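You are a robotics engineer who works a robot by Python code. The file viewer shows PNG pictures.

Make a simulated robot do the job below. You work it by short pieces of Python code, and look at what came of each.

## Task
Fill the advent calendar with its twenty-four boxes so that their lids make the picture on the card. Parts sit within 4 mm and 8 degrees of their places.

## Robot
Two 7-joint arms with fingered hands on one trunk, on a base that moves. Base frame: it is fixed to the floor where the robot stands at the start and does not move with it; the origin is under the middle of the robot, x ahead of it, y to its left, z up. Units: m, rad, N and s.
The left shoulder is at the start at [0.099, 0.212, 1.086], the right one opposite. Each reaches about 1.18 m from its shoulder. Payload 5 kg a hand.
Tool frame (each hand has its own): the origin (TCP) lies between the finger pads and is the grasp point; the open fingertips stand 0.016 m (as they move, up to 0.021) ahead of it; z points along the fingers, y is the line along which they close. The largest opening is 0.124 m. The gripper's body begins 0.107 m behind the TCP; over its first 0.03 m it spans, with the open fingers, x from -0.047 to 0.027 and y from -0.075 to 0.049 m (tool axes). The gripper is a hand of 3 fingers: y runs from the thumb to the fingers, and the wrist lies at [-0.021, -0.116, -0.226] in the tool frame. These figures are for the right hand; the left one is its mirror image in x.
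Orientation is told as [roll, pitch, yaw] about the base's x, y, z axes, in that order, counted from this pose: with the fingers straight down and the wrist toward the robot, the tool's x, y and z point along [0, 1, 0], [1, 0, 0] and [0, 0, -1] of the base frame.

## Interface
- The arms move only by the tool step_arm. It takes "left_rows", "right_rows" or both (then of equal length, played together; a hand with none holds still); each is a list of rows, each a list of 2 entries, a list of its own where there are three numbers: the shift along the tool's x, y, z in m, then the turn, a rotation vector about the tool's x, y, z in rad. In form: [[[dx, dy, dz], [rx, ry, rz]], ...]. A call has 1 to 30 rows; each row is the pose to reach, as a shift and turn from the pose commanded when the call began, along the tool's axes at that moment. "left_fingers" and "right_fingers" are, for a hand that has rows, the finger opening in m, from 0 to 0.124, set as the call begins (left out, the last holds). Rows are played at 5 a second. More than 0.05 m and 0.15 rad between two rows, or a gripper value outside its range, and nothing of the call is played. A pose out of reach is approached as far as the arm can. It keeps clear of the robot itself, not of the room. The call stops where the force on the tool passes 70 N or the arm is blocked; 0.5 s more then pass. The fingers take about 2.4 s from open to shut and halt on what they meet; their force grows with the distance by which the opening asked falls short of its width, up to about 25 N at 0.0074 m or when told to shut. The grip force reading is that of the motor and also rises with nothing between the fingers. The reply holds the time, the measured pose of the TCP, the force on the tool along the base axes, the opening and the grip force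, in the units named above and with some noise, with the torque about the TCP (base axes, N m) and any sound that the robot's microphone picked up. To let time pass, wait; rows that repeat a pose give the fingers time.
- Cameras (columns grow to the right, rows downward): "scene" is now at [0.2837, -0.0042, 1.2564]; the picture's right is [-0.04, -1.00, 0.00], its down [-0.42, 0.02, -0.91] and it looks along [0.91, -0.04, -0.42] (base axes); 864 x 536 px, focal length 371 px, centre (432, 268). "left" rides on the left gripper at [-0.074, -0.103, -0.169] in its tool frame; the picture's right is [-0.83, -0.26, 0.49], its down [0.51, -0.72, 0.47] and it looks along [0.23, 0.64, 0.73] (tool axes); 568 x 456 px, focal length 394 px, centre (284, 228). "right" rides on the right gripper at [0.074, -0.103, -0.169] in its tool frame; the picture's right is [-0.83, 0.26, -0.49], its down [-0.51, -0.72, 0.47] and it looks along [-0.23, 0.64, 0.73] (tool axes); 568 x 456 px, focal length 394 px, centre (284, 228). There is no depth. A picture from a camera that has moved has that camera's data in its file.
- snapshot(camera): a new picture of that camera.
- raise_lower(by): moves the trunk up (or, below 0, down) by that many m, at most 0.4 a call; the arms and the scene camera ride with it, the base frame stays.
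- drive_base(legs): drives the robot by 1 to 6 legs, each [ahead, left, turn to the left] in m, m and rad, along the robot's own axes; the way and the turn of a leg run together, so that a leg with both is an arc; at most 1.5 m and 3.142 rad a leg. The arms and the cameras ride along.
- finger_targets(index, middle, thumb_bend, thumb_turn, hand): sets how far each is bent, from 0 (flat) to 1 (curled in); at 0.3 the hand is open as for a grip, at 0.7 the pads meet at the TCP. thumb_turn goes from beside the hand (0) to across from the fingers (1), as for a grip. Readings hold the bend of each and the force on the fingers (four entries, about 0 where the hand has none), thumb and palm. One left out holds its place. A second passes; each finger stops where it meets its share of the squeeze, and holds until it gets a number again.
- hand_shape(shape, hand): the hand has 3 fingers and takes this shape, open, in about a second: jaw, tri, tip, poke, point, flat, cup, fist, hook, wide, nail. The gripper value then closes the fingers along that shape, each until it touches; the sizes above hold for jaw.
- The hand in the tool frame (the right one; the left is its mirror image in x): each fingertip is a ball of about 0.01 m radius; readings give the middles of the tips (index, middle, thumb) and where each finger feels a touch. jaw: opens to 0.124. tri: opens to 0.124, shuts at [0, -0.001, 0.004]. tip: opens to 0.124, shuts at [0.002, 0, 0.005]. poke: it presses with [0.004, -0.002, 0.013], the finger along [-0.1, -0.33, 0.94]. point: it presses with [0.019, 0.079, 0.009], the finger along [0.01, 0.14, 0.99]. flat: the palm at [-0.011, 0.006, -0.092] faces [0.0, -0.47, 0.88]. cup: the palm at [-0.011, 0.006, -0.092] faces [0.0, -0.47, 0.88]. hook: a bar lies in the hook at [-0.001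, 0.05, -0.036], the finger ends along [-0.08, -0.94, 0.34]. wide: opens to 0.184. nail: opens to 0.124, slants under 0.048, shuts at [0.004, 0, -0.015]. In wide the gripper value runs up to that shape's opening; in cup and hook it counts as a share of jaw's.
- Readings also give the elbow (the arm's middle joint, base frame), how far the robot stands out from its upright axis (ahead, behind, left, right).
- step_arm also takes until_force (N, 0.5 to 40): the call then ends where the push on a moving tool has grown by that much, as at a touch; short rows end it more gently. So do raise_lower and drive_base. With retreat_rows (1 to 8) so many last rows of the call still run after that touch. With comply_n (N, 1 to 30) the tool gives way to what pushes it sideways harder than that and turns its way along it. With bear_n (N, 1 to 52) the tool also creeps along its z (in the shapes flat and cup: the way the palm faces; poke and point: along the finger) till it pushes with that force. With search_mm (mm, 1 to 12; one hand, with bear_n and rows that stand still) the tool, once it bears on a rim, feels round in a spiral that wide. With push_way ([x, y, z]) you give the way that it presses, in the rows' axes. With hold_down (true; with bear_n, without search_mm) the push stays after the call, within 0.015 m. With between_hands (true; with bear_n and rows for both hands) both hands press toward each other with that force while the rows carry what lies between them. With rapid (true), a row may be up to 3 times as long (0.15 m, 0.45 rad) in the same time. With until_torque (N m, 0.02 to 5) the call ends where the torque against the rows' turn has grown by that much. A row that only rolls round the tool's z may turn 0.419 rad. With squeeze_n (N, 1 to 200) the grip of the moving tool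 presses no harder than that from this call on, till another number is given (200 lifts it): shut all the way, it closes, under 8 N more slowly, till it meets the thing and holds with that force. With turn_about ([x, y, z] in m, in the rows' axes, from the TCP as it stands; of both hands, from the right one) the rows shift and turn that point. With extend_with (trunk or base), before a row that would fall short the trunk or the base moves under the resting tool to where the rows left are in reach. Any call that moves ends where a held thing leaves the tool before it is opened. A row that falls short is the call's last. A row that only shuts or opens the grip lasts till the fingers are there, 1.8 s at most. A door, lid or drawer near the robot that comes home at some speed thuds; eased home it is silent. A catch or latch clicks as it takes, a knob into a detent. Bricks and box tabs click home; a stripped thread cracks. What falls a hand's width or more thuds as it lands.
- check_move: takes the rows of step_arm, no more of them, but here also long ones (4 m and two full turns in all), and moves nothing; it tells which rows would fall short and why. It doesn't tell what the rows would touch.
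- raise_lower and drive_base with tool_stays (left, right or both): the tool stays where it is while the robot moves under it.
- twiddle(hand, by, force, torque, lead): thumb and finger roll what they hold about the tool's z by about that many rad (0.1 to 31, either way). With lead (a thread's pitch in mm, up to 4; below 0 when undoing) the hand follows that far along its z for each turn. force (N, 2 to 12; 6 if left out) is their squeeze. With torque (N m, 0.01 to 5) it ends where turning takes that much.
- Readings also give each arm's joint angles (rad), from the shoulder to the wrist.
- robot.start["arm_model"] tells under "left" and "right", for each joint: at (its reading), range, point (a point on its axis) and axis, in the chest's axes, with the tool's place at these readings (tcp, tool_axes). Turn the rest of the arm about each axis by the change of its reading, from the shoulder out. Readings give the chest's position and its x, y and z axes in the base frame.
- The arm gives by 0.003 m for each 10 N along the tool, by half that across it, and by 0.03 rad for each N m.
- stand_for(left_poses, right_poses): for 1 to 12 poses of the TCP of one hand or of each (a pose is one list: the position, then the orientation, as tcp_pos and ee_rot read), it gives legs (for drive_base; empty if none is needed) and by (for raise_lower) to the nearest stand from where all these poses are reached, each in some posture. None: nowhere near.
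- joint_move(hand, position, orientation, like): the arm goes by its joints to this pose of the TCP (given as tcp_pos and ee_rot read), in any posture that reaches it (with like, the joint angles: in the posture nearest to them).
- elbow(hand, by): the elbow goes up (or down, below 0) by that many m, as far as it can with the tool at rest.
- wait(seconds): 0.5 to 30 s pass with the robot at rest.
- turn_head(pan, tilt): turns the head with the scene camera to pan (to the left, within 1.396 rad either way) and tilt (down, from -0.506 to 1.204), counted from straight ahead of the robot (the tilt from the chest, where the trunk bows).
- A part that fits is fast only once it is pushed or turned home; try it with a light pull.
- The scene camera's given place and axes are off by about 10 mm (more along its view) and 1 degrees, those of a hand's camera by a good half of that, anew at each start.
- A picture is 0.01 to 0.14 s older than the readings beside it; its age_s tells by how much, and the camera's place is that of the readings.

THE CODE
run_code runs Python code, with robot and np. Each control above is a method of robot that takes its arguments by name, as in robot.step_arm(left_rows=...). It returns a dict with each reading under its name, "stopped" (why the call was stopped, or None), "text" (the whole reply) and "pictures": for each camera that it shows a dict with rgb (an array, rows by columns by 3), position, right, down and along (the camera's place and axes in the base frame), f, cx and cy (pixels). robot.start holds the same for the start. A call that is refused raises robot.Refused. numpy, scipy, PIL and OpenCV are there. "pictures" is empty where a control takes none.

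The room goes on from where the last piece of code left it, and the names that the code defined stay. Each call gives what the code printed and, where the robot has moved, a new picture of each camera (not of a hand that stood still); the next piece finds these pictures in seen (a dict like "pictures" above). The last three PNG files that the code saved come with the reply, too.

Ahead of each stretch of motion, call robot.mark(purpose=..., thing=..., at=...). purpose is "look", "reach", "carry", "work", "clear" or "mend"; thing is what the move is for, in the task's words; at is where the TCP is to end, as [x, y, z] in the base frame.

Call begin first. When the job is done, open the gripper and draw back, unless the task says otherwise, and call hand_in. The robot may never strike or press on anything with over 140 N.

Request:
begin()

```text
The code runs in /workdir/runs/start0.
clock: 0.0
left_tcp_pos: [0.6685, 0.2842, 1.0745]
left_ee_rot: [0.0, 0.0, 0.0]
left_ft_force: [0.3, 0.5, 0.6]
left_torque: [-0.01, 0.01, -0.04]
left_grip_width: 0.1236
left_grasp_force: 0.1
left_shape: jaw
left_bend: [0.3, 0.3, 0.3, 0.97]
left_finger forces: [0.0, 0.0, 0.0, 0.0, 0.0, 0.0]
left_fingertips: [[-0.0095, 0.0707, 0.0039], [0.016, 0.0707, 0.0049], [-0.0005, -0.0716, 0.0026]]
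left_joint angles: [1.749, 0.859, -0.422, 2.128, 1.086, -2.011, 0.766]
left_elbow: [0.4066, 0.5625, 0.9721]
right_tcp_pos: [0.6664, -0.2616, 1.154]
right_ee_rot: [0.001, -0.002, 0.0]
right_ft_force: [-1.0, 0.4, 0.6]
right_torque: [0.02, -0.02, 0.01]
right_grip_width: 0.1238
right_grasp_force: 0.1
right_shape: jaw
right_bend: [0.3, 0.3, 0.3, 0.97]
right_finger forces: [0.1, 0.1, 0.0, 0.0, 0.0, 0.0]
right_fingertips: [[0.0087, 0.0711, 0.0036], [-0.015, 0.0727, 0.0045], [-0.0004, -0.0724, 0.0013]]
right_joint angles: [2.077, 0.902, -0.675, 2.042, -1.887, 1.97, -2.276]
right_elbow: [0.4165, -0.5717, 1.0738]
trunk travel left (down, up): [-0.275, 0.288]
robot x, y, heading: [0.0015, 0.0003, 0.002]
stands out: [0.764, 0.297, 0.661, 0.67]
chest position: [0.083, -0.0005, 1.0993]
chest axes: [[0.8074, 0.0, -0.59], [0.0, 1.0, 0.0], [0.59, 0.0, 0.8074]]
head pan, tilt: [-0.04, 0.429]
at 0 s; pictures: scene, right, left
```

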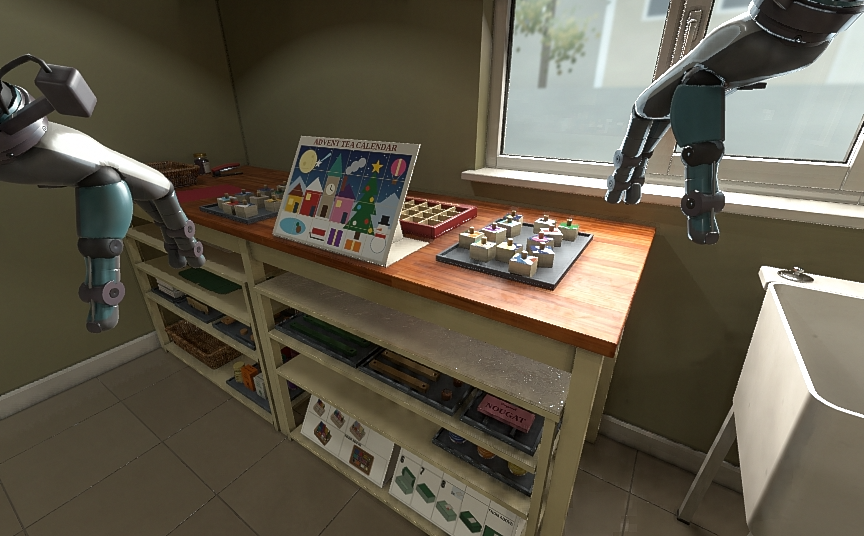

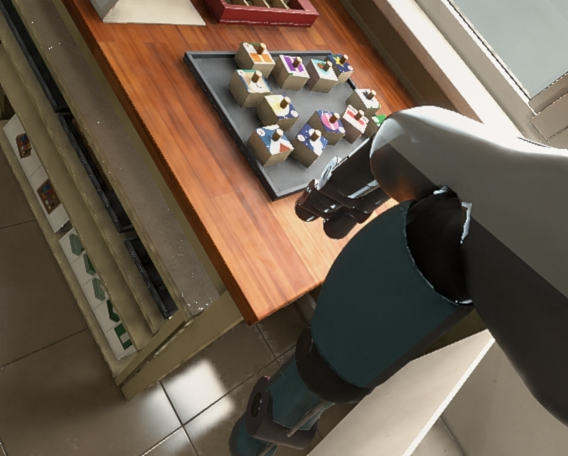

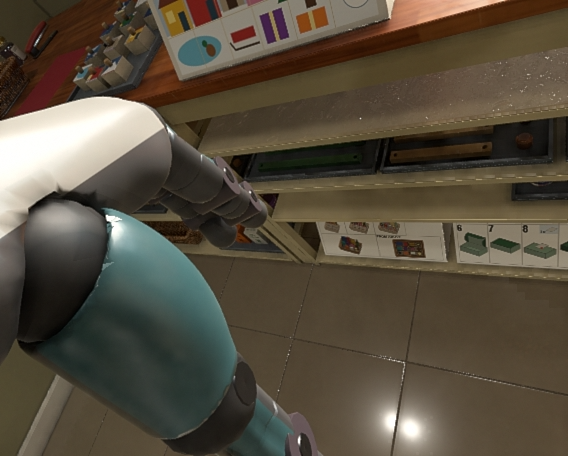

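```python
import numpy as np, cv2, os
from PIL import Image
print(os.getcwd())
S=robot.start
print(S.keys())
for k,p in S['pictures'].items():
    print(k,{a:(b if a!='rgb' else b.shape) for a,b in p.items()})
print(S['arm_model'])
def crop(img,x0,y0,x1,y1,s,name):
    im=Image.fromarray(img[y0:y1,x0:x1]).resize(((x1-x0)*s,(y1-y0)*s),Image.LANCZOS); im.save(name)
sc=S['pictures']['scene']['rgb']
crop(sc,260,120,440,280,6,'card.png')
crop(sc,380,180,620,300,5,'tray.png')
crop(sc,150,150,320,240,6,'tray2.png')
```

```text
/workdir/runs/start0
dict_keys(['stopped', 'text', 'clock', 'left_tcp_pos', 'left_ee_rot', 'left_ft_force', 'left_torque', 'left_grip_width', 'left_grasp_force', 'left_shape', 'left_bend', 'left_finger forces', 'left_fingertips', 'left_joint angles', 'left_elbow', 'right_tcp_pos', 'right_ee_rot', 'right_ft_force', 'right_torque', 'right_grip_width', 'right_grasp_force', 'right_shape', 'right_bend', 'right_finger forces', 'right_fingertips', 'right_joint angles', 'right_elbow', 'trunk travel left (down, up)', 'robot x, y, heading', 'stands out', 'chest position', 'chest axes', 'head pan, tilt', 'pictures', 'arm_model'])
scene {'position': array([ 0.2837, -0.0042,  1.2564]), 'right': array([-0.0393, -0.9992,  0.    ]), 'down': array([-0.4155,  0.0163, -0.9095]), 'along': array([ 0.9088, -0.0358, -0.4158]), 'f': 370.6, 'cx': 432.0, 'cy': 268.0, 'age_s': 0.115, 'rgb': (536, 864, 3)}
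right {'position': array([ 0.5621, -0.1876,  1.3247]), 'right': array([ 0.2612, -0.8296,  0.4935]), 'down': array([-0.7213, -0.5075, -0.4713]), 'along': array([ 0.6414, -0.2329, -0.731 ]), 'f': 394.0, 'cx': 284.0, 'cy': 228.0, 'age_s': 0.104, 'rgb': (456, 568, 3)}
left {'position': array([0.5654, 0.2095, 1.2447]), 'right': array([-0.2619, -0.8304, -0.4918]), 'down': array([-0.7229,  0.5064, -0.4701]), 'along': array([ 0.6393,  0.2324, -0.7329]), 'f': 394.0, 'cx': 284.0, 'cy': 228.0, 'age_s': 0.109, 'rgb': (456, 568, 3)}
{'left': {'at': [1.74847, 0.85818, -0.42254, 2.12721, 1.08629, -2.0101, 0.76603], 'range': [[-1.15192, 2.96706], [-0.40143, 2.56563], [-2.56563, 2.56563], [0.03491, 2.51327], [-2.86234, 2.86234], [-2.00713, 2.00713], [-3.00197, 3.00197]], 'point': [[0.02, 0.1279, 0.0], [0.02, 0.2117, 0.0], [0.1124, 0.3203, 0.0166], [0.333, 0.5641, 0.0895], [0.3247, 0.4934, 0.2168], [0.2594, 0.3051, 0.4413], [0.312, 0.3051, 0.4254]], 'axis': [[0.0, -1.0, 0.0], [-0.1768, 0.0, 0.9843], [-0.6435, -0.7566, -0.1156], [0.7517, -0.5963, -0.2816], [0.2175, 0.6273, -0.7478], [-0.2008, -0.721, -0.6632], [-0.957, -0.0003, 0.2901]], 'slides': [False, False, False, False, False, False, False], 'tcp': [0.4859, 0.2838, 0.3275], 'tool_axes': [[-0.0004, 1.0, -0.0003], [0.8076, 0.0005, 0.5897], [0.5897, 0.0, -0.8076]]}, 'right': {'at': [2.07729, 0.90286, -0.67544, 2.04256, -1.8867, 1.97117, -2.27539], 'range': [[-1.15192, 2.96706], [-0.40143, 2.56563], [-2.56563, 2.56563], [0.03491, 2.51327], [-2.86234, 2.86234], [-2.00713, 2.00713], [-3.00197, 3.00197]], 'point': [[0.02, -0.128, 0.0], [0.02, -0.2117, 0.0], [0.0977, -0.3244, 0.0431], [0.2809, -0.5734, 0.1768], [0.2706, -0.4931, 0.298], [0.2103, -0.2823, 0.5033], [0.263, -0.2823, 0.4874]], 'axis': [[0.0, -1.0, 0.0], [0.4852, 0.0, -0.8744], [0.5416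, -0.7851, 0.3005], [-0.8391, -0.4833, 0.2495], [-0.201, 0.7017, 0.6835], [-0.2198, 0.6476, -0.7296], [0.9575, -0.0001, -0.2886]], 'slides': [False, False, False, False, False, False, False], 'tcp': [0.437, -0.261, 0.3898], 'tool_axes': [[0.0001, 1.0, -0.0002], [0.8067, 0.0, 0.591], [0.591, -0.0002, -0.8067]]}}
at 0 s; pictures: card.png, tray.png, tray2.png
```

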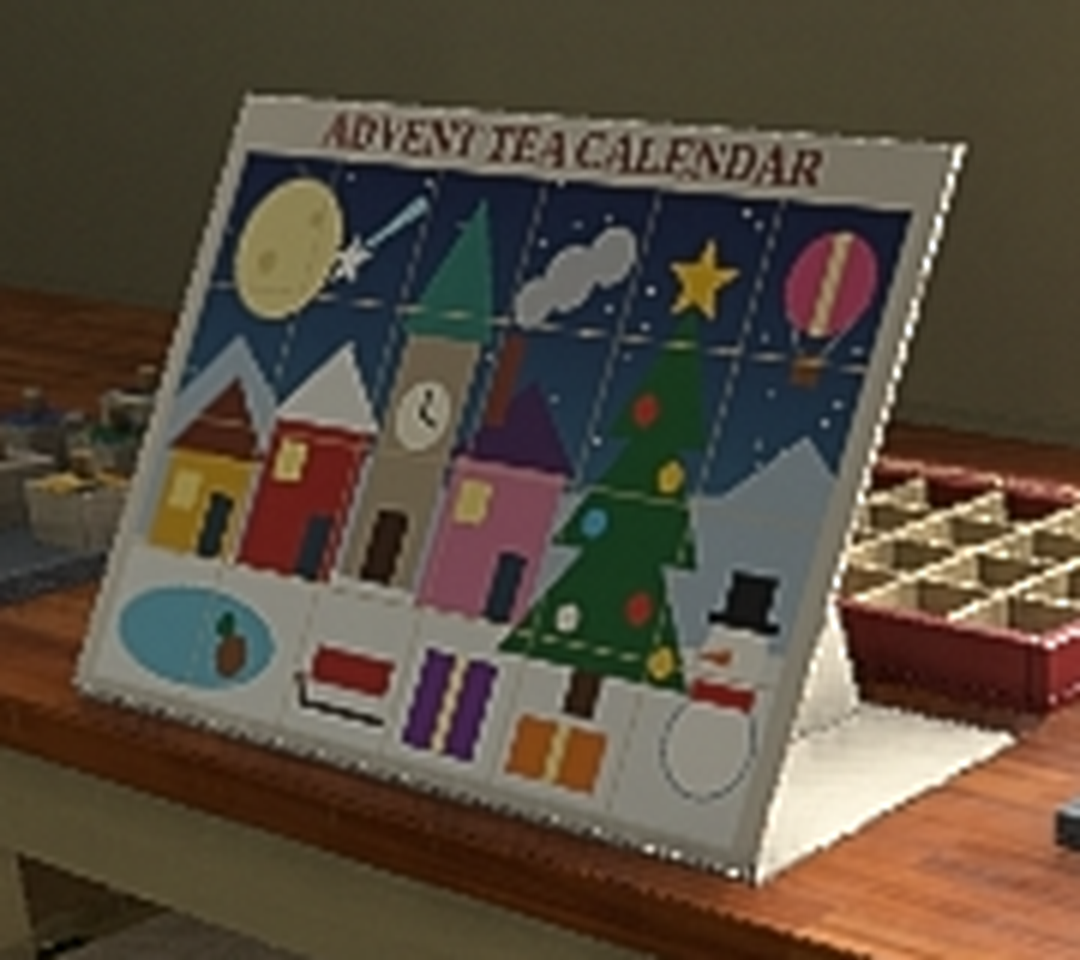

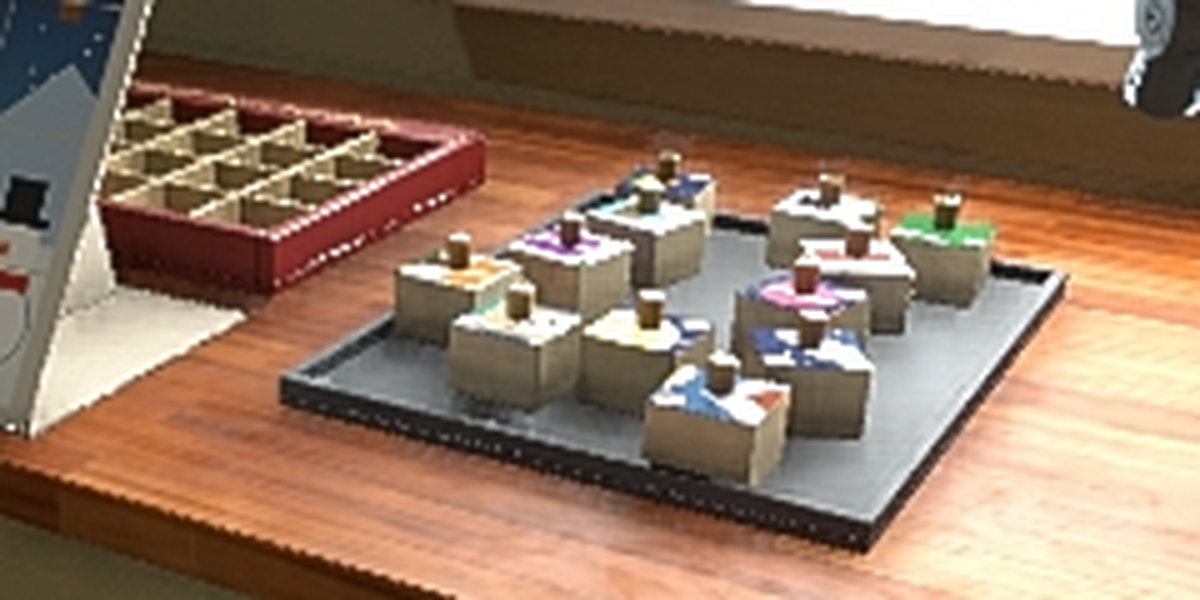

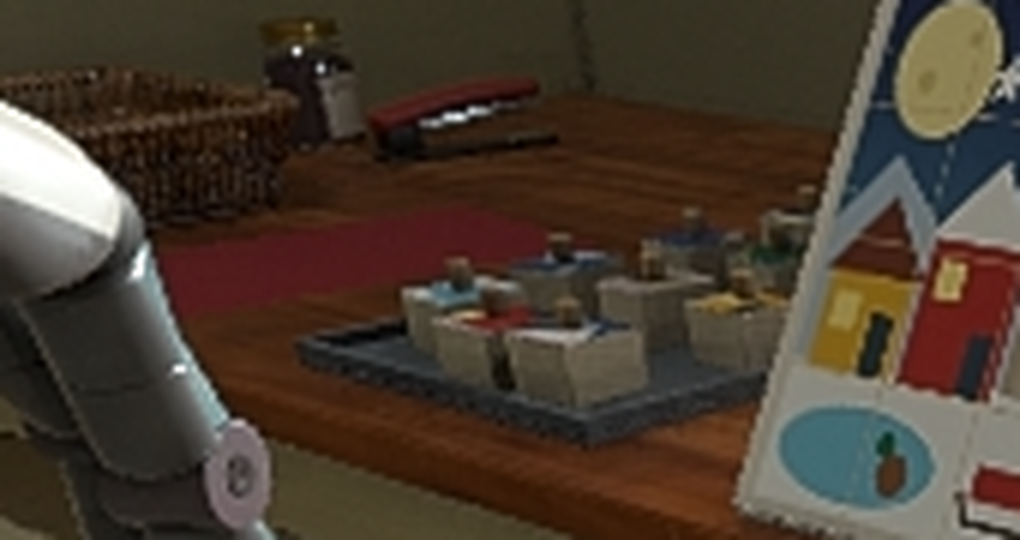

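```python
def ray(p,u,v):
    d=p['along']+p['right']*(u-p['cx'])/p['f']+p['down']*(v-p['cy'])/p['f']
    return np.array(p['position'],float),d/np.linalg.norm(d)
def tri(obs):
    A=np.zeros((3,3));b=np.zeros(3)
    rs=[ray(*o) for o in obs]
    for o,d in rs:
        M=np.eye(3)-np.outer(d,d);A+=M;b+=M@o
    X=np.linalg.solve(A,b)
    return X,[round(float(np.linalg.norm(np.cross(X-o,d))),4) for o,d in rs]
def onz(p,u,v,z):
    o,d=ray(p,u,v);return o+d*(z-o[2])/d[2]
def proj(p,X):
    X=np.asarray(X,float)-p['position']
    z=X@p['along']
    return np.stack([p['cx']+p['f']*(X@p['right'])/z,p['cy']+p['f']*(X@p['down'])/z],-1)
P0=S['pictures']
np.set_printoptions(precision=4,suppress=True,linewidth=150)
print('tray front right',tri([(P0['scene'],554,286),(P0['right'],274,196)]))
print('tray front left',tri([(P0['scene'],436,255.5),(P0['right'],185,53)]))
print('table corner',tri([(P0['scene'],616,344),(P0['right'],256,318)]))
print('card br',tri([(P0['scene'],386,266),(P0['left'],389,18)]))
print('card bl',tri([(P0['scene'],273,234.5),(P0['left'],180,80)]))
crop(P0['right']['rgb'],150,0,420,220,4,'r.png')
crop(P0['left']['rgb'],0,0,420,130,3,'l.png')
```

```text
tray front right (array([ 0.9913, -0.2957,  0.8861]), [0.0026, 0.0026])
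tray front left (array([ 1.174 , -0.0501,  0.8843]), [0.0005, 0.0005])
table corner (array([ 0.7981, -0.3396,  0.872 ]), [0.0023, 0.0023])
card br (array([1.0874, 0.0701, 0.9023]), [0.0066, 0.0066])
card bl (array([1.353 , 0.4247, 0.8938]), [0.0085, 0.0085])
at 0 s; pictures: r.png, l.png
```

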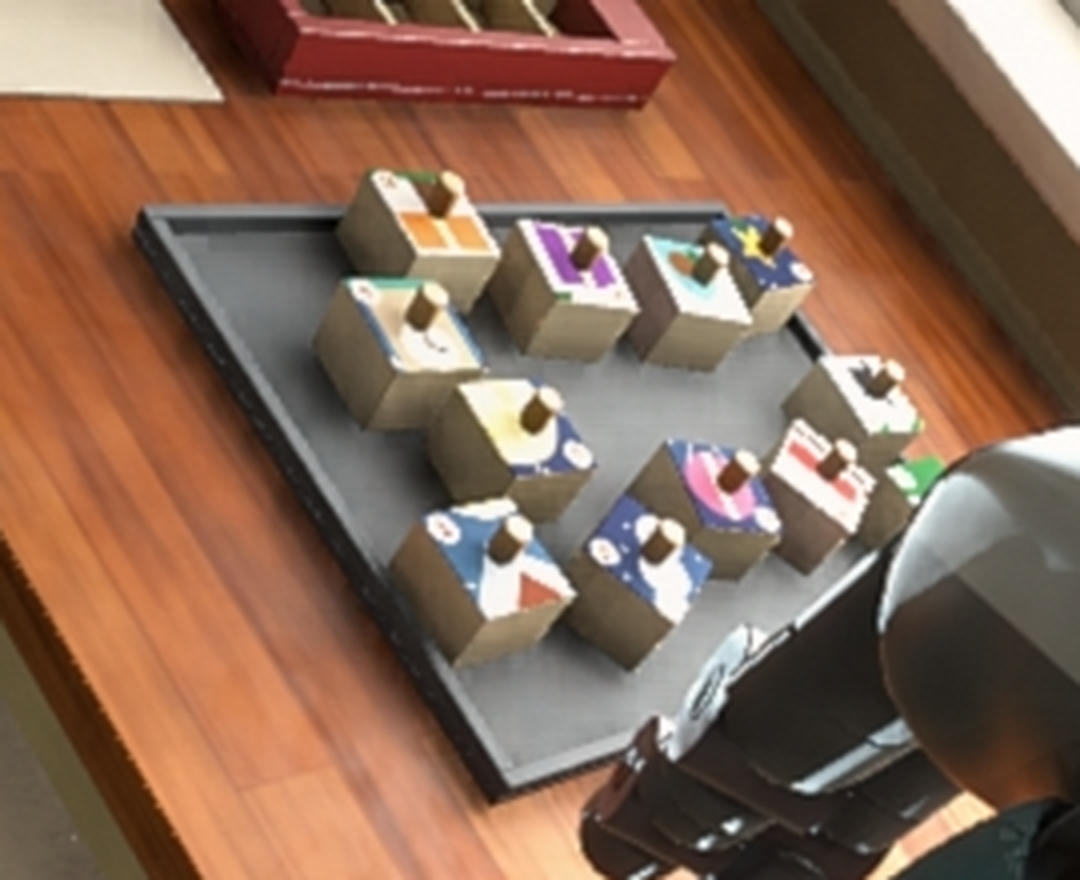

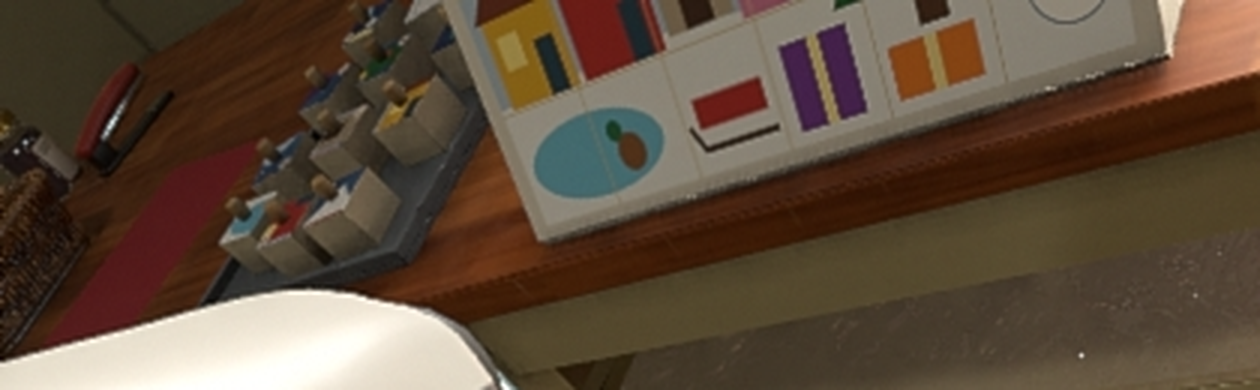

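```python
def topdown(p,z,x0,x1,y0,y1,res,name=None,grid=0.1,T=None):
    # image: up=+x, left=+y ; T maps (a,b)->(x,y)
    xs=np.arange(x1,x0,-res);ys=np.arange(y1,y0,-res)
    X,Y=np.meshgrid(xs,ys,indexing='ij')
    if T is not None: X2,Y2=T(X,Y)
    else: X2,Y2=X,Y
    Pw=np.stack([X2,Y2,np.full_like(X,z)],-1)
    uv=proj(p,Pw).astype(np.float32)
    im=cv2.remap(p['rgb'],uv[...,0]-0.5*0,uv[...,1]-0.5*0,cv2.INTER_CUBIC)
    im[((Pw-p['position'])@p['along'])<0]=0
    if grid:
        im=im.copy()
        for g in np.arange(np.ceil(x0/grid)*grid,x1,grid):
            r=int(round((x1-g)/res));cv2.line(im,(0,r),(12,r),(0,255,0),1);cv2.putText(im,'%.2f'%g,(14,r+4),0,0.4,(0,255,0),1)
            for h in np.arange(np.ceil(y0/grid)*grid,y1,grid):
                c=int(round((y1-h)/res));cv2.drawMarker(im,(c,r),(0,255,0),cv2.MARKER_CROSS,5,1)
        for h in np.arange(np.ceil(y0/grid)*grid,y1,grid):
            c=int(round((y1-h)/res));cv2.putText(im,'%.2f'%h,(c-15,12),0,0.4,(0,255,0),1)
    if name: Image.fromarray(im).save(name)
    return im
topdown(P0['scene'],0.877,0.5,2.5,-0.9,1.5,0.002,'td.png');
for uv in [(616,344),(655,228),(250,236),(130,205),(386,266),(273,234.5),(429,243),(435,238),(477,217),(554,289),(436,260),(593,238),(248,223),(200,210)]:
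    print(uv,onz(P0['scene'],*uv,0.877))
print('floor',[onz(P0['scene'],*uv,0) for uv in [(290,436),(165,352),(684,522),(592,442),(0,420)]])
```

```text
(616, 344) [ 0.7902 -0.3371  0.877 ]
(655, 228) [ 1.3945 -0.7672  0.877 ]
(250, 236) [1.3681 0.5059 0.877 ]
(130, 205) [1.7529 1.1225 0.877 ]
(386, 266) [1.1294 0.0772 0.877 ]
(273, 234.5) [1.3792 0.441  0.877 ]
(429, 243) [ 1.2868 -0.035   0.877 ]
(435, 238) [ 1.3283 -0.0543  0.877 ]
(477, 217) [ 1.5385 -0.2122  0.877 ]
(554, 289) [ 0.9919 -0.2996  0.877 ]
(436, 260) [ 1.1622 -0.0492  0.877 ]
(593, 238) [ 1.3097 -0.5267  0.877 ]
(248, 223) [1.4998 0.5652 0.877 ]
(200, 210) [1.6689 0.8104 0.877 ]
floor [array([1.3996, 0.5336, 0.    ]), array([1.9865, 1.3852, 0.    ]), array([ 1.0059, -0.8555,  0.    ]), array([ 1.3224, -0.6892,  0.    ]), array([1.5327, 1.8046, 0.    ])]
at 0 s; pictures: td.png
```

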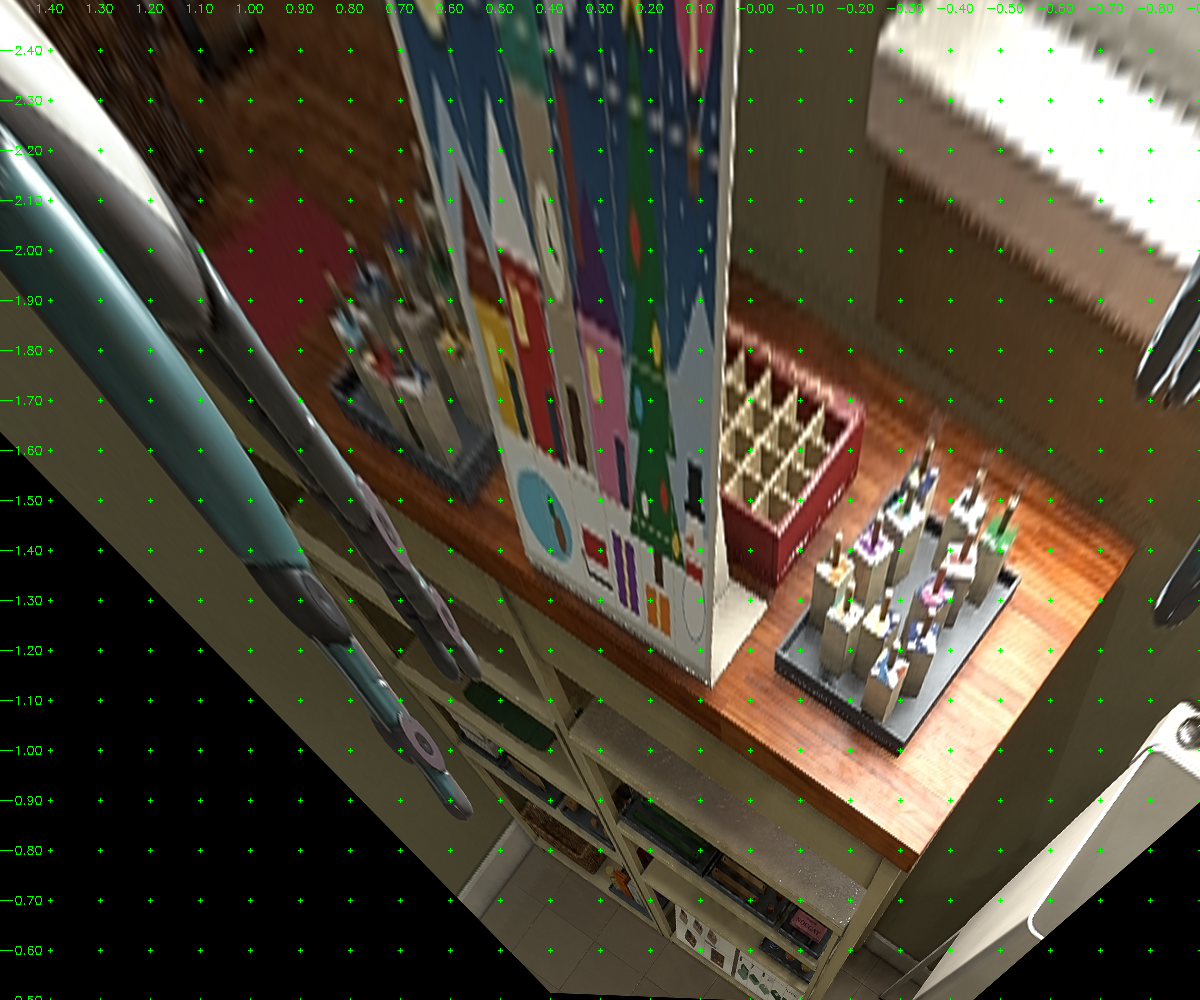

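```python
robot.mark(purpose="reach",thing="boxes on the trays",at=[0.67,-0.26,1.43])
r=robot.raise_lower(by=0.28)
print(r['text'])
```

```text
clock: 4.0
left_tcp_pos: [0.6704, 0.2843, 1.3531]
left_ee_rot: [0.0, 0.002, 0.0]
left_ft_force: [0.4, -0.9, -0.4]
left_torque: [-0.02, 0.04, 0.04]
left_grip_width: 0.1236
left_grasp_force: 0.0
left_shape: jaw
left_bend: [0.3, 0.3, 0.3, 0.97]
left_finger forces: [0.0, 0.0, 0.0, 0.1, 0.0, 0.0]
left_fingertips: [[-0.0095, 0.0707, 0.0039], [0.016, 0.0707, 0.0049], [-0.0005, -0.0716, 0.0026]]
left_joint angles: [1.342, 0.789, -0.52, 1.923, 0.981, -1.913, 0.656]
left_elbow: [0.3503, 0.5414, 1.2649]
right_tcp_pos: [0.6696, -0.2599, 1.4333]
right_ee_rot: [-0.001, -0.002, 0.002]
right_ft_force: [0.9, 0.8, -0.5]
right_torque: [0.0, 0.04, 0.0]
right_grip_width: 0.1238
right_grasp_force: 0.0
right_shape: jaw
right_bend: [0.3, 0.3, 0.3, 0.97]
right_finger forces: [0.0, 0.0, 0.0, 0.0, 0.0, 0.0]
right_fingertips: [[0.0087, 0.0711, 0.0036], [-0.015, 0.0727, 0.0045], [-0.0004, -0.0724, 0.0013]]
right_joint angles: [1.765, 0.899, -0.946, 1.845, -1.904, 1.772, -2.353]
right_elbow: [0.3361, -0.5659, 1.4001]
trunk travel left (down, up): [-0.555, 0.008]
robot x, y, heading: [0.0018, 0.0003, 0.002]
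stands out: [0.767, 0.26, 0.636, 0.663]
chest position: [-0.0025, -0.0005, 1.3742]
chest axes: [[0.9859, 0.0, -0.1672], [0.0, 1.0, 0.0], [0.1672, 0.0, 0.9859]]
head pan, tilt: [-0.04, 0.429]
at 4 s; pictures: scene, right, left
```

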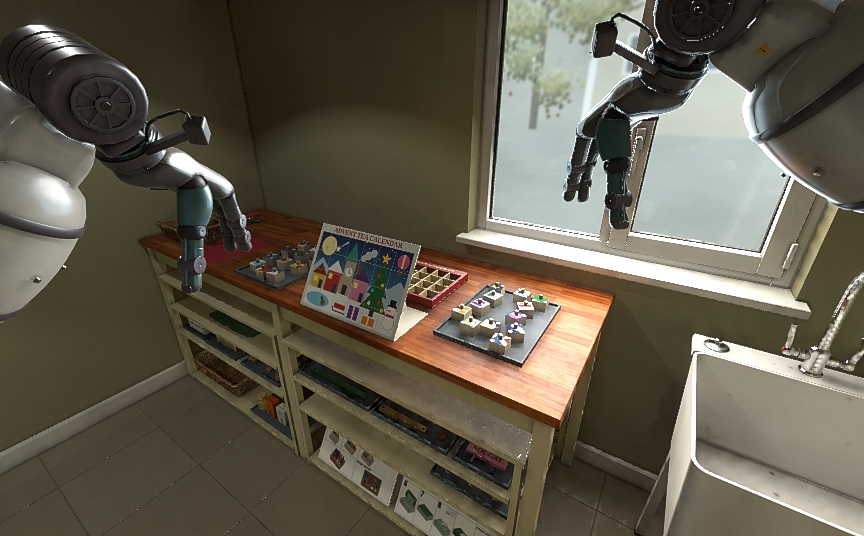

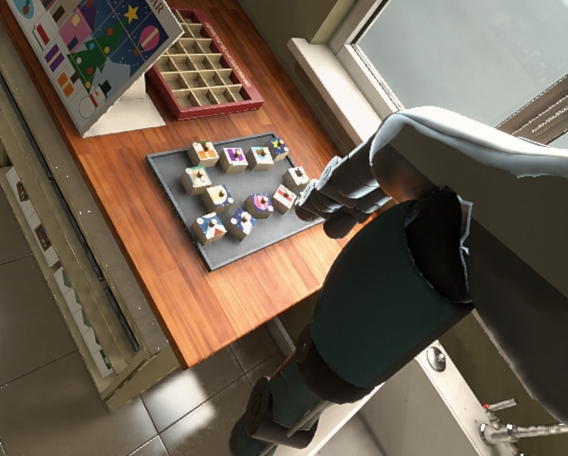

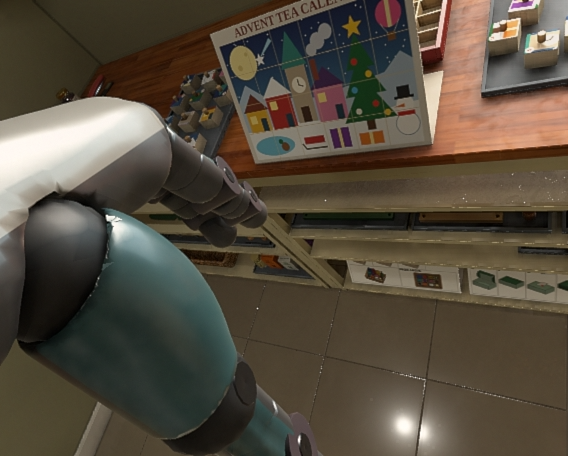

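```python
import pickle
P1={k:dict(v) for k,v in seen.items()}
R1=r
for k,p in P1.items(): print(k,{a:b for a,b in p.items() if a!='rgb'})
def cropg(img,x0,y0,x1,y1,s,name,step=10,pts=None):
    im=np.array(Image.fromarray(img[y0:y1,x0:x1]).resize(((x1-x0)*s,(y1-y0)*s),Image.BICUBIC))
    for x in range((x0+step-1)//step*step,x1,step):
        c=int((x-x0+0.5)*s);cv2.line(im,(c,0),(c,6),(0,255,0),1);cv2.putText(im,str(x),(c-12,18),0,0.35,(0,255,0),1)
    for y in range((y0+step-1)//step*step,y1,step):
        c=int((y-y0+0.5)*s);cv2.line(im,(0,c),(6,c),(0,255,0),1);cv2.putText(im,str(y),(8,c+4),0,0.35,(0,255,0),1)
    if pts is not None:
        for u,v in pts: cv2.drawMarker(im,(int((u-x0+0.5)*s),int((v-y0+0.5)*s)),(0,255,255),cv2.MARKER_CROSS,9,1)
    Image.fromarray(im).save(name)
cropg(P1['scene']['rgb'],225,210,575,375,4,'a.png')
cropg(P1['right']['rgb'],0,0,330,280,4,'b.png')
cropg(P1['left']['rgb'],150,0,568,180,3,'c.png')
```

```text
scene {'position': array([ 0.1523, -0.0042,  1.5647]), 'right': array([-0.0393, -0.9992,  0.0001]), 'down': array([-0.4173,  0.0164, -0.9086]), 'along': array([ 0.9079, -0.0358, -0.4176]), 'f': 370.6, 'cx': 432.0, 'cy': 268.0, 'age_s': 0.098}
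right {'position': array([ 0.5663, -0.1868,  1.6007]), 'right': array([ 0.2618, -0.8283,  0.4954]), 'down': array([-0.7198, -0.5094, -0.4714]), 'along': array([ 0.6429, -0.2332, -0.7296]), 'f': 394.0, 'cx': 284.0, 'cy': 228.0, 'age_s': 0.088}
left {'position': array([0.5676, 0.2102, 1.522 ]), 'right': array([-0.2632, -0.8302, -0.4914]), 'down': array([-0.722 ,  0.5073, -0.4705]), 'along': array([ 0.6399,  0.2309, -0.733 ]), 'f': 394.0, 'cx': 284.0, 'cy': 228.0, 'age_s': 0.093}
at 4 s; pictures: a.png, b.png, c.png
```

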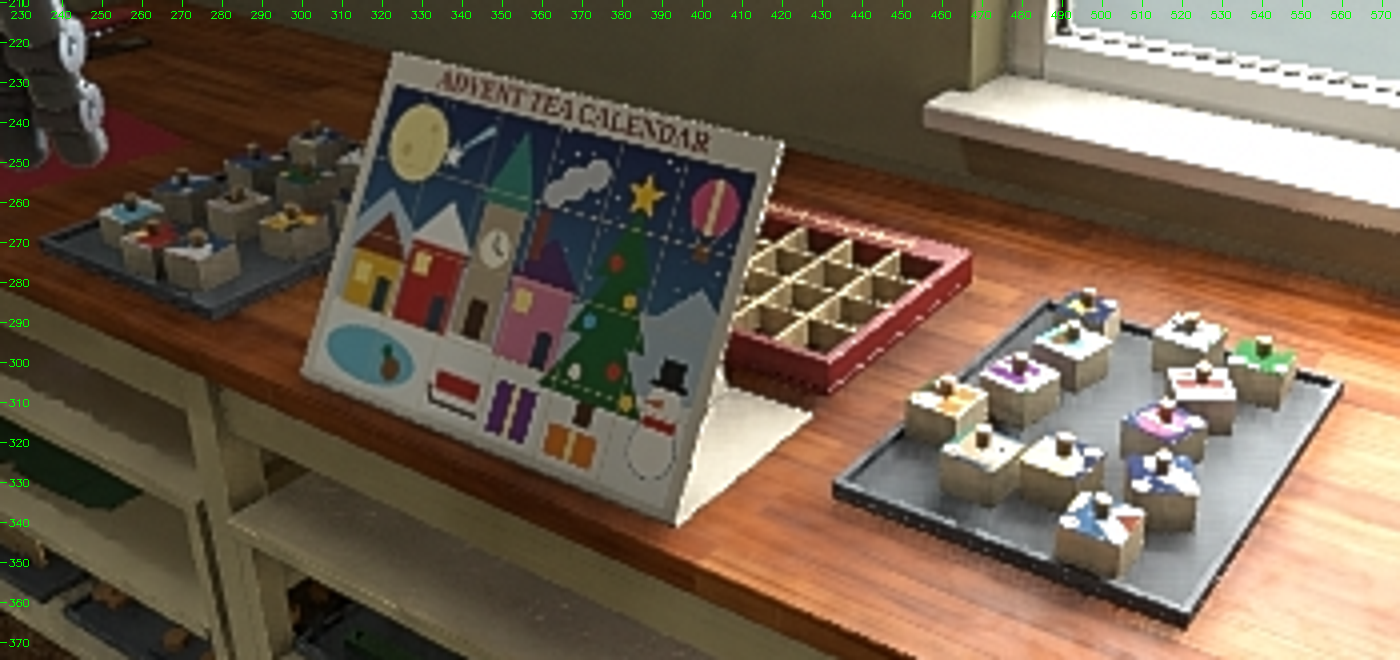

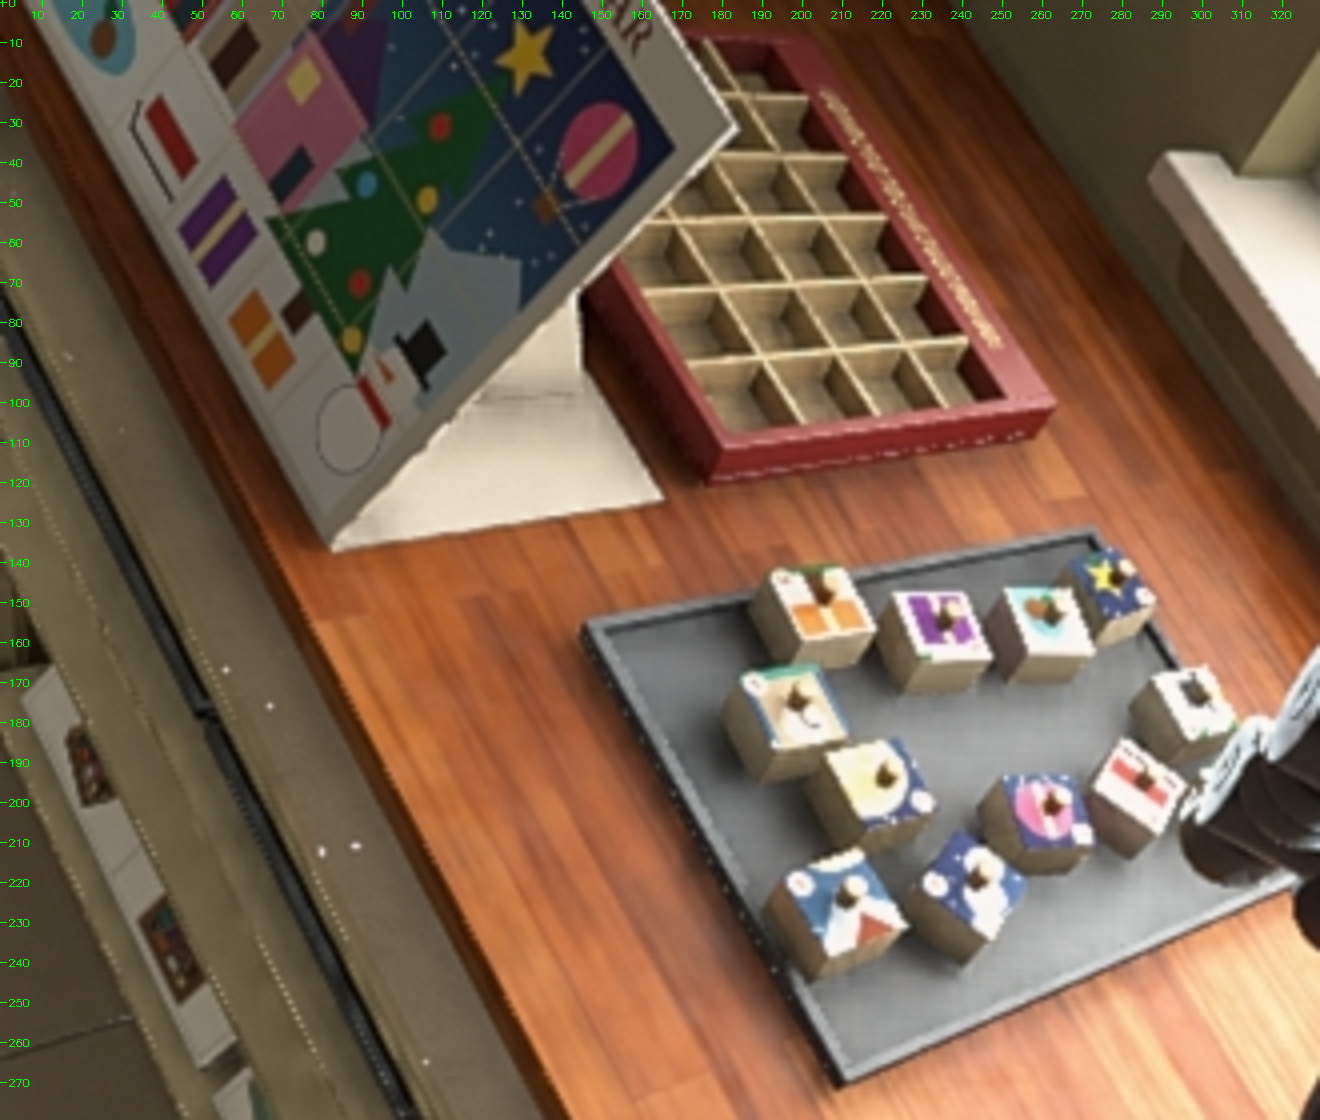

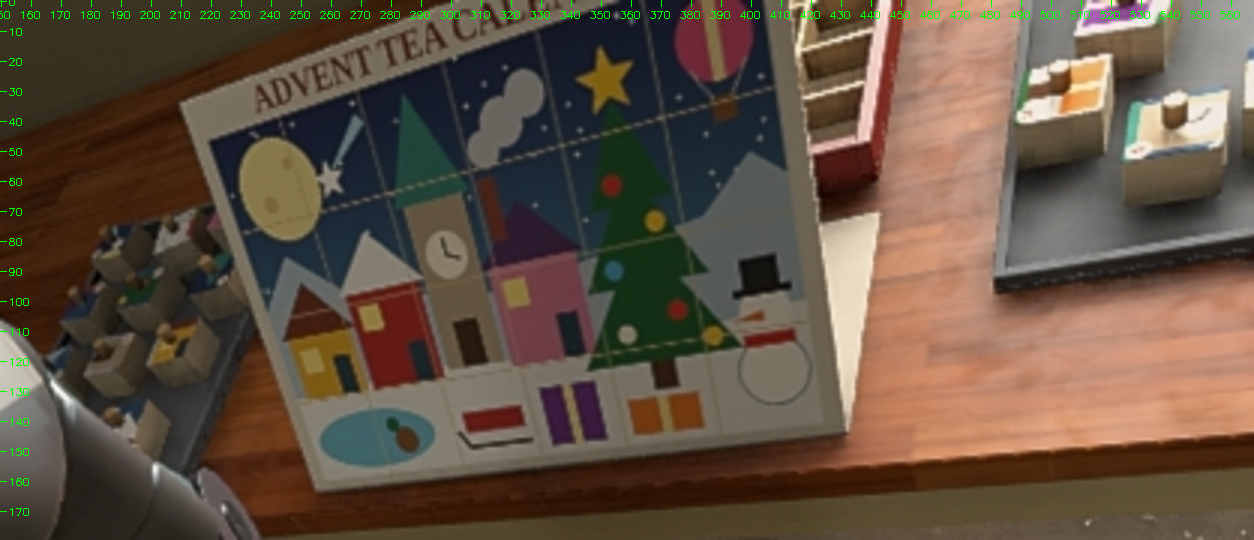

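```python
def b2(u,v): return (u/4-0.5,v/4-0.5)
def a2(u,v): return (225+u/4-0.5,210+v/4-0.5)
def c2(u,v): return (150+u/3-0.5,v/3-0.5)
s1,r1,l1=P1['scene'],P1['right'],P1['left']
pts={
'card_br':[(s1,*a2(677,526)),(r1,*b2(333,550)),(l1,*c2(847,432))],
'card_tr':[(s1,*a2(784,143)),(r1,*b2(740,127))],
'card_tl':[(s1,*a2(394,52)),(l1,*c2(181,102))],
'card_bl':[(s1,*a2(302,374)),(l1,*c2(316,491))],
'foot_r':[(s1,*a2(813,414)),(r1,*b2(663,498)),(l1,*c2(879,213))],
'cal_fr_top':[(s1,*a2(829,366)),(r1,*b2(723,449)),(l1,*c2(876,150))],
'cal_fr_bot':[(s1,*a2(829,394)),(r1,*b2(708,483)),(l1,*c2(877,180))],
'cal_br_top':[(s1,*a2(971,252)),(r1,*b2(1055,403))],
'tray_fl_top':[(s1,*a2(833,481)),(r1,*b2(587,622)),(l1,*c2(994,276))],
'tray_fr_top':[(s1,*a2(1188,613)),(r1,*b2(846,1076))],
'tray_bl_top':[(s1,*a2(1050,298)),(r1,*b2(1097,527))],
'star':[(s1,*a2(647,195)),(r1,*b2(524,60)),(l1,*c2(605,78))],
'knob_clock':[(s1,*a2(984,428)),(r1,*b2(806,688)),(l1,*c2(1176,96))],
}
W={}
for k,o in pts.items():
    W[k],e=tri(o);print(k,W[k],e)
d=W['card_bl']-W['card_br'];print(np.degrees(np.arctan2(-d[0],d[1])),np.linalg.norm(d))
d=W['cal_br_top']-W['cal_fr_top'];print(np.degrees(np.arctan2(d[1],d[0])),np.linalg.norm(d))
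th=np.radians(-34.5);Rt=np.array([[np.cos(th),np.sin(th),0],[-np.sin(th),np.cos(th),0],[0,0,1]])
for k in W: print(k,Rt@W[k])
zt=0.87
for n,uv in dict(tab_fr=(559,420),tab_br=(613,293),tab_fl=(139,240),trayL_fr=a2(213,320),trayL_fl=a2(42,250),).items(): print(n,Rt@onz(s1,*uv,zt))
for n,uv in dict(cal_bl=b2(805,42),cal_br=b2(1055,403),cal_fr=b2(723,449)).items(): print(n,Rt@onz(r1,*uv,W['cal_br_top'][2]))
print('floor',[Rt@onz(s1,*uv,0) for uv in [(302,457),(190,376),(567,462),(640,536),(0,476)]])
print('sink',Rt@onz(s1,693,335,0.88),Rt@onz(s1,690,470,0.88))
```

```text
card_br [1.1185 0.0684 0.8766] [0.0107, 0.0062, 0.0079]
card_tr [ 1.2807 -0.0111  1.128 ] [0.0001, 0.0001]
card_tl [1.4492 0.3314 1.1667] [0.0118, 0.0118]
card_bl [1.3823 0.4363 0.8679] [0.008, 0.008]
foot_r [ 1.2716 -0.043   0.8852] [0.0126, 0.0071, 0.0085]
cal_fr_top [ 1.2931 -0.0587  0.9212] [0.0134, 0.0099, 0.009]
cal_fr_bot [ 1.2999 -0.0581  0.8882] [0.0126, 0.0073, 0.0083]
cal_br_top [ 1.6154 -0.2166  0.8673] [0.0002, 0.0002]
tray_fl_top [ 1.1472 -0.0557  0.8984] [0.0125, 0.0071, 0.0085]
tray_fr_top [ 1.008  -0.299   0.8624] [0.0001, 0.0001]
tray_bl_top [ 1.5442 -0.2919  0.846 ] [0.0011, 0.0011]
star [1.269  0.0919 1.0966] [0.0115, 0.0026, 0.0095]
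knob_clock [ 1.1425 -0.1732  0.9505] [0.0135, 0.0076, 0.0088]
-35.64309450967955 0.452803843373409
-26.108345404315607 0.3630270471060858
card_br [0.883  0.6899 0.8766]
card_tr [1.0618 0.7163 1.128 ]
card_tl [1.0066 1.094  1.1667]
card_bl [0.8921 1.1425 0.8679]
foot_r [1.0723 0.6848 0.8852]
cal_fr_top [1.0989 0.6841 0.9212]
cal_fr_bot [1.1042 0.6884 0.8882]
cal_br_top [1.454  0.7365 0.8673]
tray_fl_top [0.977  0.6038 0.8984]
tray_fr_top [1.0001 0.3245 0.8624]
tray_bl_top [1.438  0.6341 0.846 ]
star [0.9938 0.7945 1.0966]
knob_clock [1.0397 0.5044 0.9505]
tab_fr [0.8369 0.1738 0.87  ]
tab_br [1.5863 0.165  0.87  ]
tab_fl [0.871 2.412 0.87 ]
trayL_fr [0.9047 1.2996 0.87  ]
trayL_fl [0.9097 1.5973 0.87  ]
cal_bl [1.4496 1.1167 0.8673]
cal_br [1.4541 0.7367 0.8673]
cal_fr [1.1538 0.7332 0.8673]
floor [array([0.8405, 1.2688, 0.    ]), array([0.8551, 2.3115, 0.    ]), array([1.4908, 0.1879, 0.    ]), array([ 1.311 , -0.1372,  0.    ]), array([0.0407, 2.3523, 0.    ])]
sink [ 1.3994 -0.0951  0.88  ] [ 0.8386 -0.0863  0.88  ]
at 4 s; pictures: none, as the robot has not moved
```

```python
import time
from scipy.spatial.transform import Rotation as Rot
from scipy.optimize import least_squares
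R0=np.array([[0,1,0],[1,0,0],[0,0,-1.]]).T
def R_of(rpy): return Rot.from_euler('xyz',rpy).as_matrix()@R0
def rpy_of(R): return Rot.from_matrix(R@R0.T).as_euler('xyz')
AM=S['arm_model']
def rodr(a,t):
    K=np.array([[0,-a[2],a[1]],[a[2],0,-a[0]],[-a[1],a[0],0]]);return np.eye(3)+np.sin(t)*K+(1-np.cos(t))*K@K
MOD={h:dict(at=np.array(m['at']),pt=np.array(m['point']),ax=np.array(m['axis'])/np.linalg.norm(m['axis'],axis=1)[:,None],tcp=np.array(m['tcp']),R=Rot.from_matrix(np.array(m['tool_axes']).T).as_matrix(),rng=np.array(m['range'])) for h,m in AM.items()}
def fk(h,q):
    m=MOD[h];R=np.eye(3);t=np.zeros(3);P=[];A=[]
    for i in range(7):
        P.append(R@m['pt'][i]+t);A.append(R@m['ax'][i])
        Ri=rodr(m['ax'][i],q[i]-m['at'][i]);ti=m['pt'][i]-Ri@m['pt'][i]
        t=R@ti+t;R=R@Ri
    return R@m['tcp']+t,R@m['R'],np.array(P),np.array(A)
for h in ['left','right']:
    Cp=np.array(r['chest position']);CR=np.array(r['chest axes']).T
    p,R,P,A=fk(h,r[h+'_joint angles'])
    print(h,CR@p+Cp,r[h+'_tcp_pos'],rpy_of(CR@R),CR@P[3]+Cp,r[h+'_elbow'])
    p,R,P,A=fk(h,np.zeros(7));print(P,A,p,R)
c=robot.check_move(right_rows=[[[0,0,0.2],[0,0,-1.5]]])
print(c)
def T2B(a,b,z): return Rt.T@np.array([a,b,z])
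try:
    c=robot.stand_for(right_poses=[list(T2B(1.33,0.75,0.94))+[0,0,th+1.57],list(T2B(1.33,1.0,0.94))+[0,0,th+1.57],list(T2B(1.36,0.4,0.94))+[0,0,th]],left_poses=[list(T2B(1.33,0.75,0.94))+[0,0,th-1.57],list(T2B(1.25,1.5,0.94))+[0,0,th]])
    print(c)
except Exception as e: print(e)
```

```text
left [0.6722 0.283  1.3546] [0.6704, 0.2843, 1.3531] [-0.0013  0.0016  0.0006] [0.3518 0.5382 1.2645] [0.3503, 0.5414, 1.2649]
[[ 0.02    0.1279  0.    ]
 [ 0.02    0.2117  0.    ]
 [ 0.02    0.2117 -0.1436]
 [ 0.0559  0.2117 -0.4784]
 [ 0.02    0.2117 -0.6198]
 [ 0.02    0.2117 -0.92  ]
 [ 0.02    0.2117 -0.9749]] [[ 0.     -1.      0.    ]
 [ 1.      0.      0.0001]
 [-0.0001  0.      1.    ]
 [ 0.     -1.      0.    ]
 [-0.0001  0.      1.    ]
 [ 0.     -1.     -0.    ]
 [-0.0001 -0.      1.    ]] [-0.0232  0.1904 -1.1697] [[ 0.0001  0.7987 -0.6017]
 [ 1.     -0.0001  0.    ]
 [-0.     -0.6017 -0.7987]]
right [ 0.6698 -0.2613  1.4351] [0.6696, -0.2599, 1.4333] [-0.0025 -0.0023  0.0032] [ 0.3371 -0.5685  1.4003] [0.3361, -0.5659, 1.4001]
[[ 0.02   -0.128   0.    ]
 [ 0.02   -0.2117  0.    ]
 [ 0.02   -0.2117 -0.1435]
 [ 0.0559 -0.2117 -0.4784]
 [ 0.02   -0.2118 -0.6197]
 [ 0.0201 -0.2118 -0.92  ]
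 [ 0.0201 -0.2119 -0.9751]] [[ 0.     -1.      0.    ]
 [-1.      0.     -0.0001]
 [ 0.0001  0.     -1.    ]
 [ 0.0001 -1.      0.    ]
 [-0.     -0.0001 -1.    ]
 [ 0.     -1.      0.0002]
 [ 0.     -0.0002 -1.    ]] [-0.0231 -0.1906 -1.1698] [[ 0.      0.7986 -0.6018]
 [ 1.     -0.0002 -0.0002]
 [-0.0003 -0.6018 -0.7986]]
{'stopped': None, 'text': 'right hand would fall short: row 1 (row 1: joint 7 at its end (1 is at the shoulder); short by 0.113 m and 0.855 rad; another posture of the arm reaches the last pose; with extend_with the robot looks for a place from which the rows are in reach)\nright fingertips at the last pose, as now bent (base frame): [[0.662, -0.19, 1.231], [0.687, -0.19, 1.23], [0.661, -0.333, 1.233]]', 'right hand would fall short': 'row 1 (row 1: joint 7 at its end (1 is at the shoulder); short by 0.113 m and 0.855 rad; another posture of the arm reaches the last pose; with extend_with the robot looks for a place from which the rows are in reach)', 'right fingertips at the last pose, as now bent (base frame)': [[0.662, -0.19, 1.231], [0.687, -0.19, 1.23], [0.661, -0.333, 1.233]], 'pictures': {}}
{'stopped': None, 'text': 'legs: [[0.9, 0.375, 0.0], [0.0, 0.0, -0.524]]\nby: -0.4', 'legs': [[0.9, 0.375, 0.0], [0.0, 0.0, -0.524]], 'by': -0.4, 'pictures': {}}
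at 4 s; pictures: scene
```

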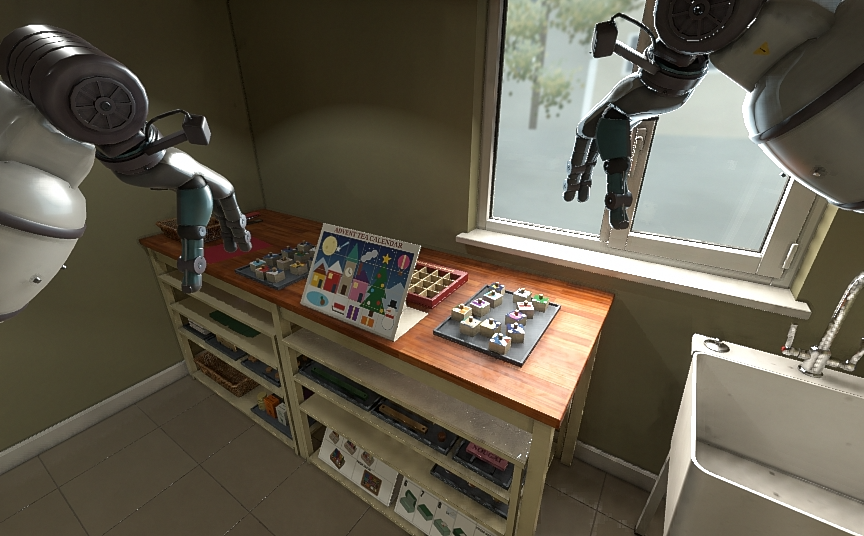

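```python
cropg(P0['scene']['rgb'],190,125,600,300,3,'a.png')
cropg(P0['right']['rgb'],80,0,400,210,4,'b.png')
rl=robot.snapshot('left');print(rl.keys())
cropg(P1['scene']['rgb'],0,0,260,320,3,'c.png')
```

```text
Traceback (most recent call last):
  File "code8", line 4, in <module>
    rl=robot.snapshot('left');print(rl.keys())
TypeError: Robot.__getattr__.<locals>.call() takes 0 positional arguments but 1 was given
at 4 s; pictures: a.png, b.png
```

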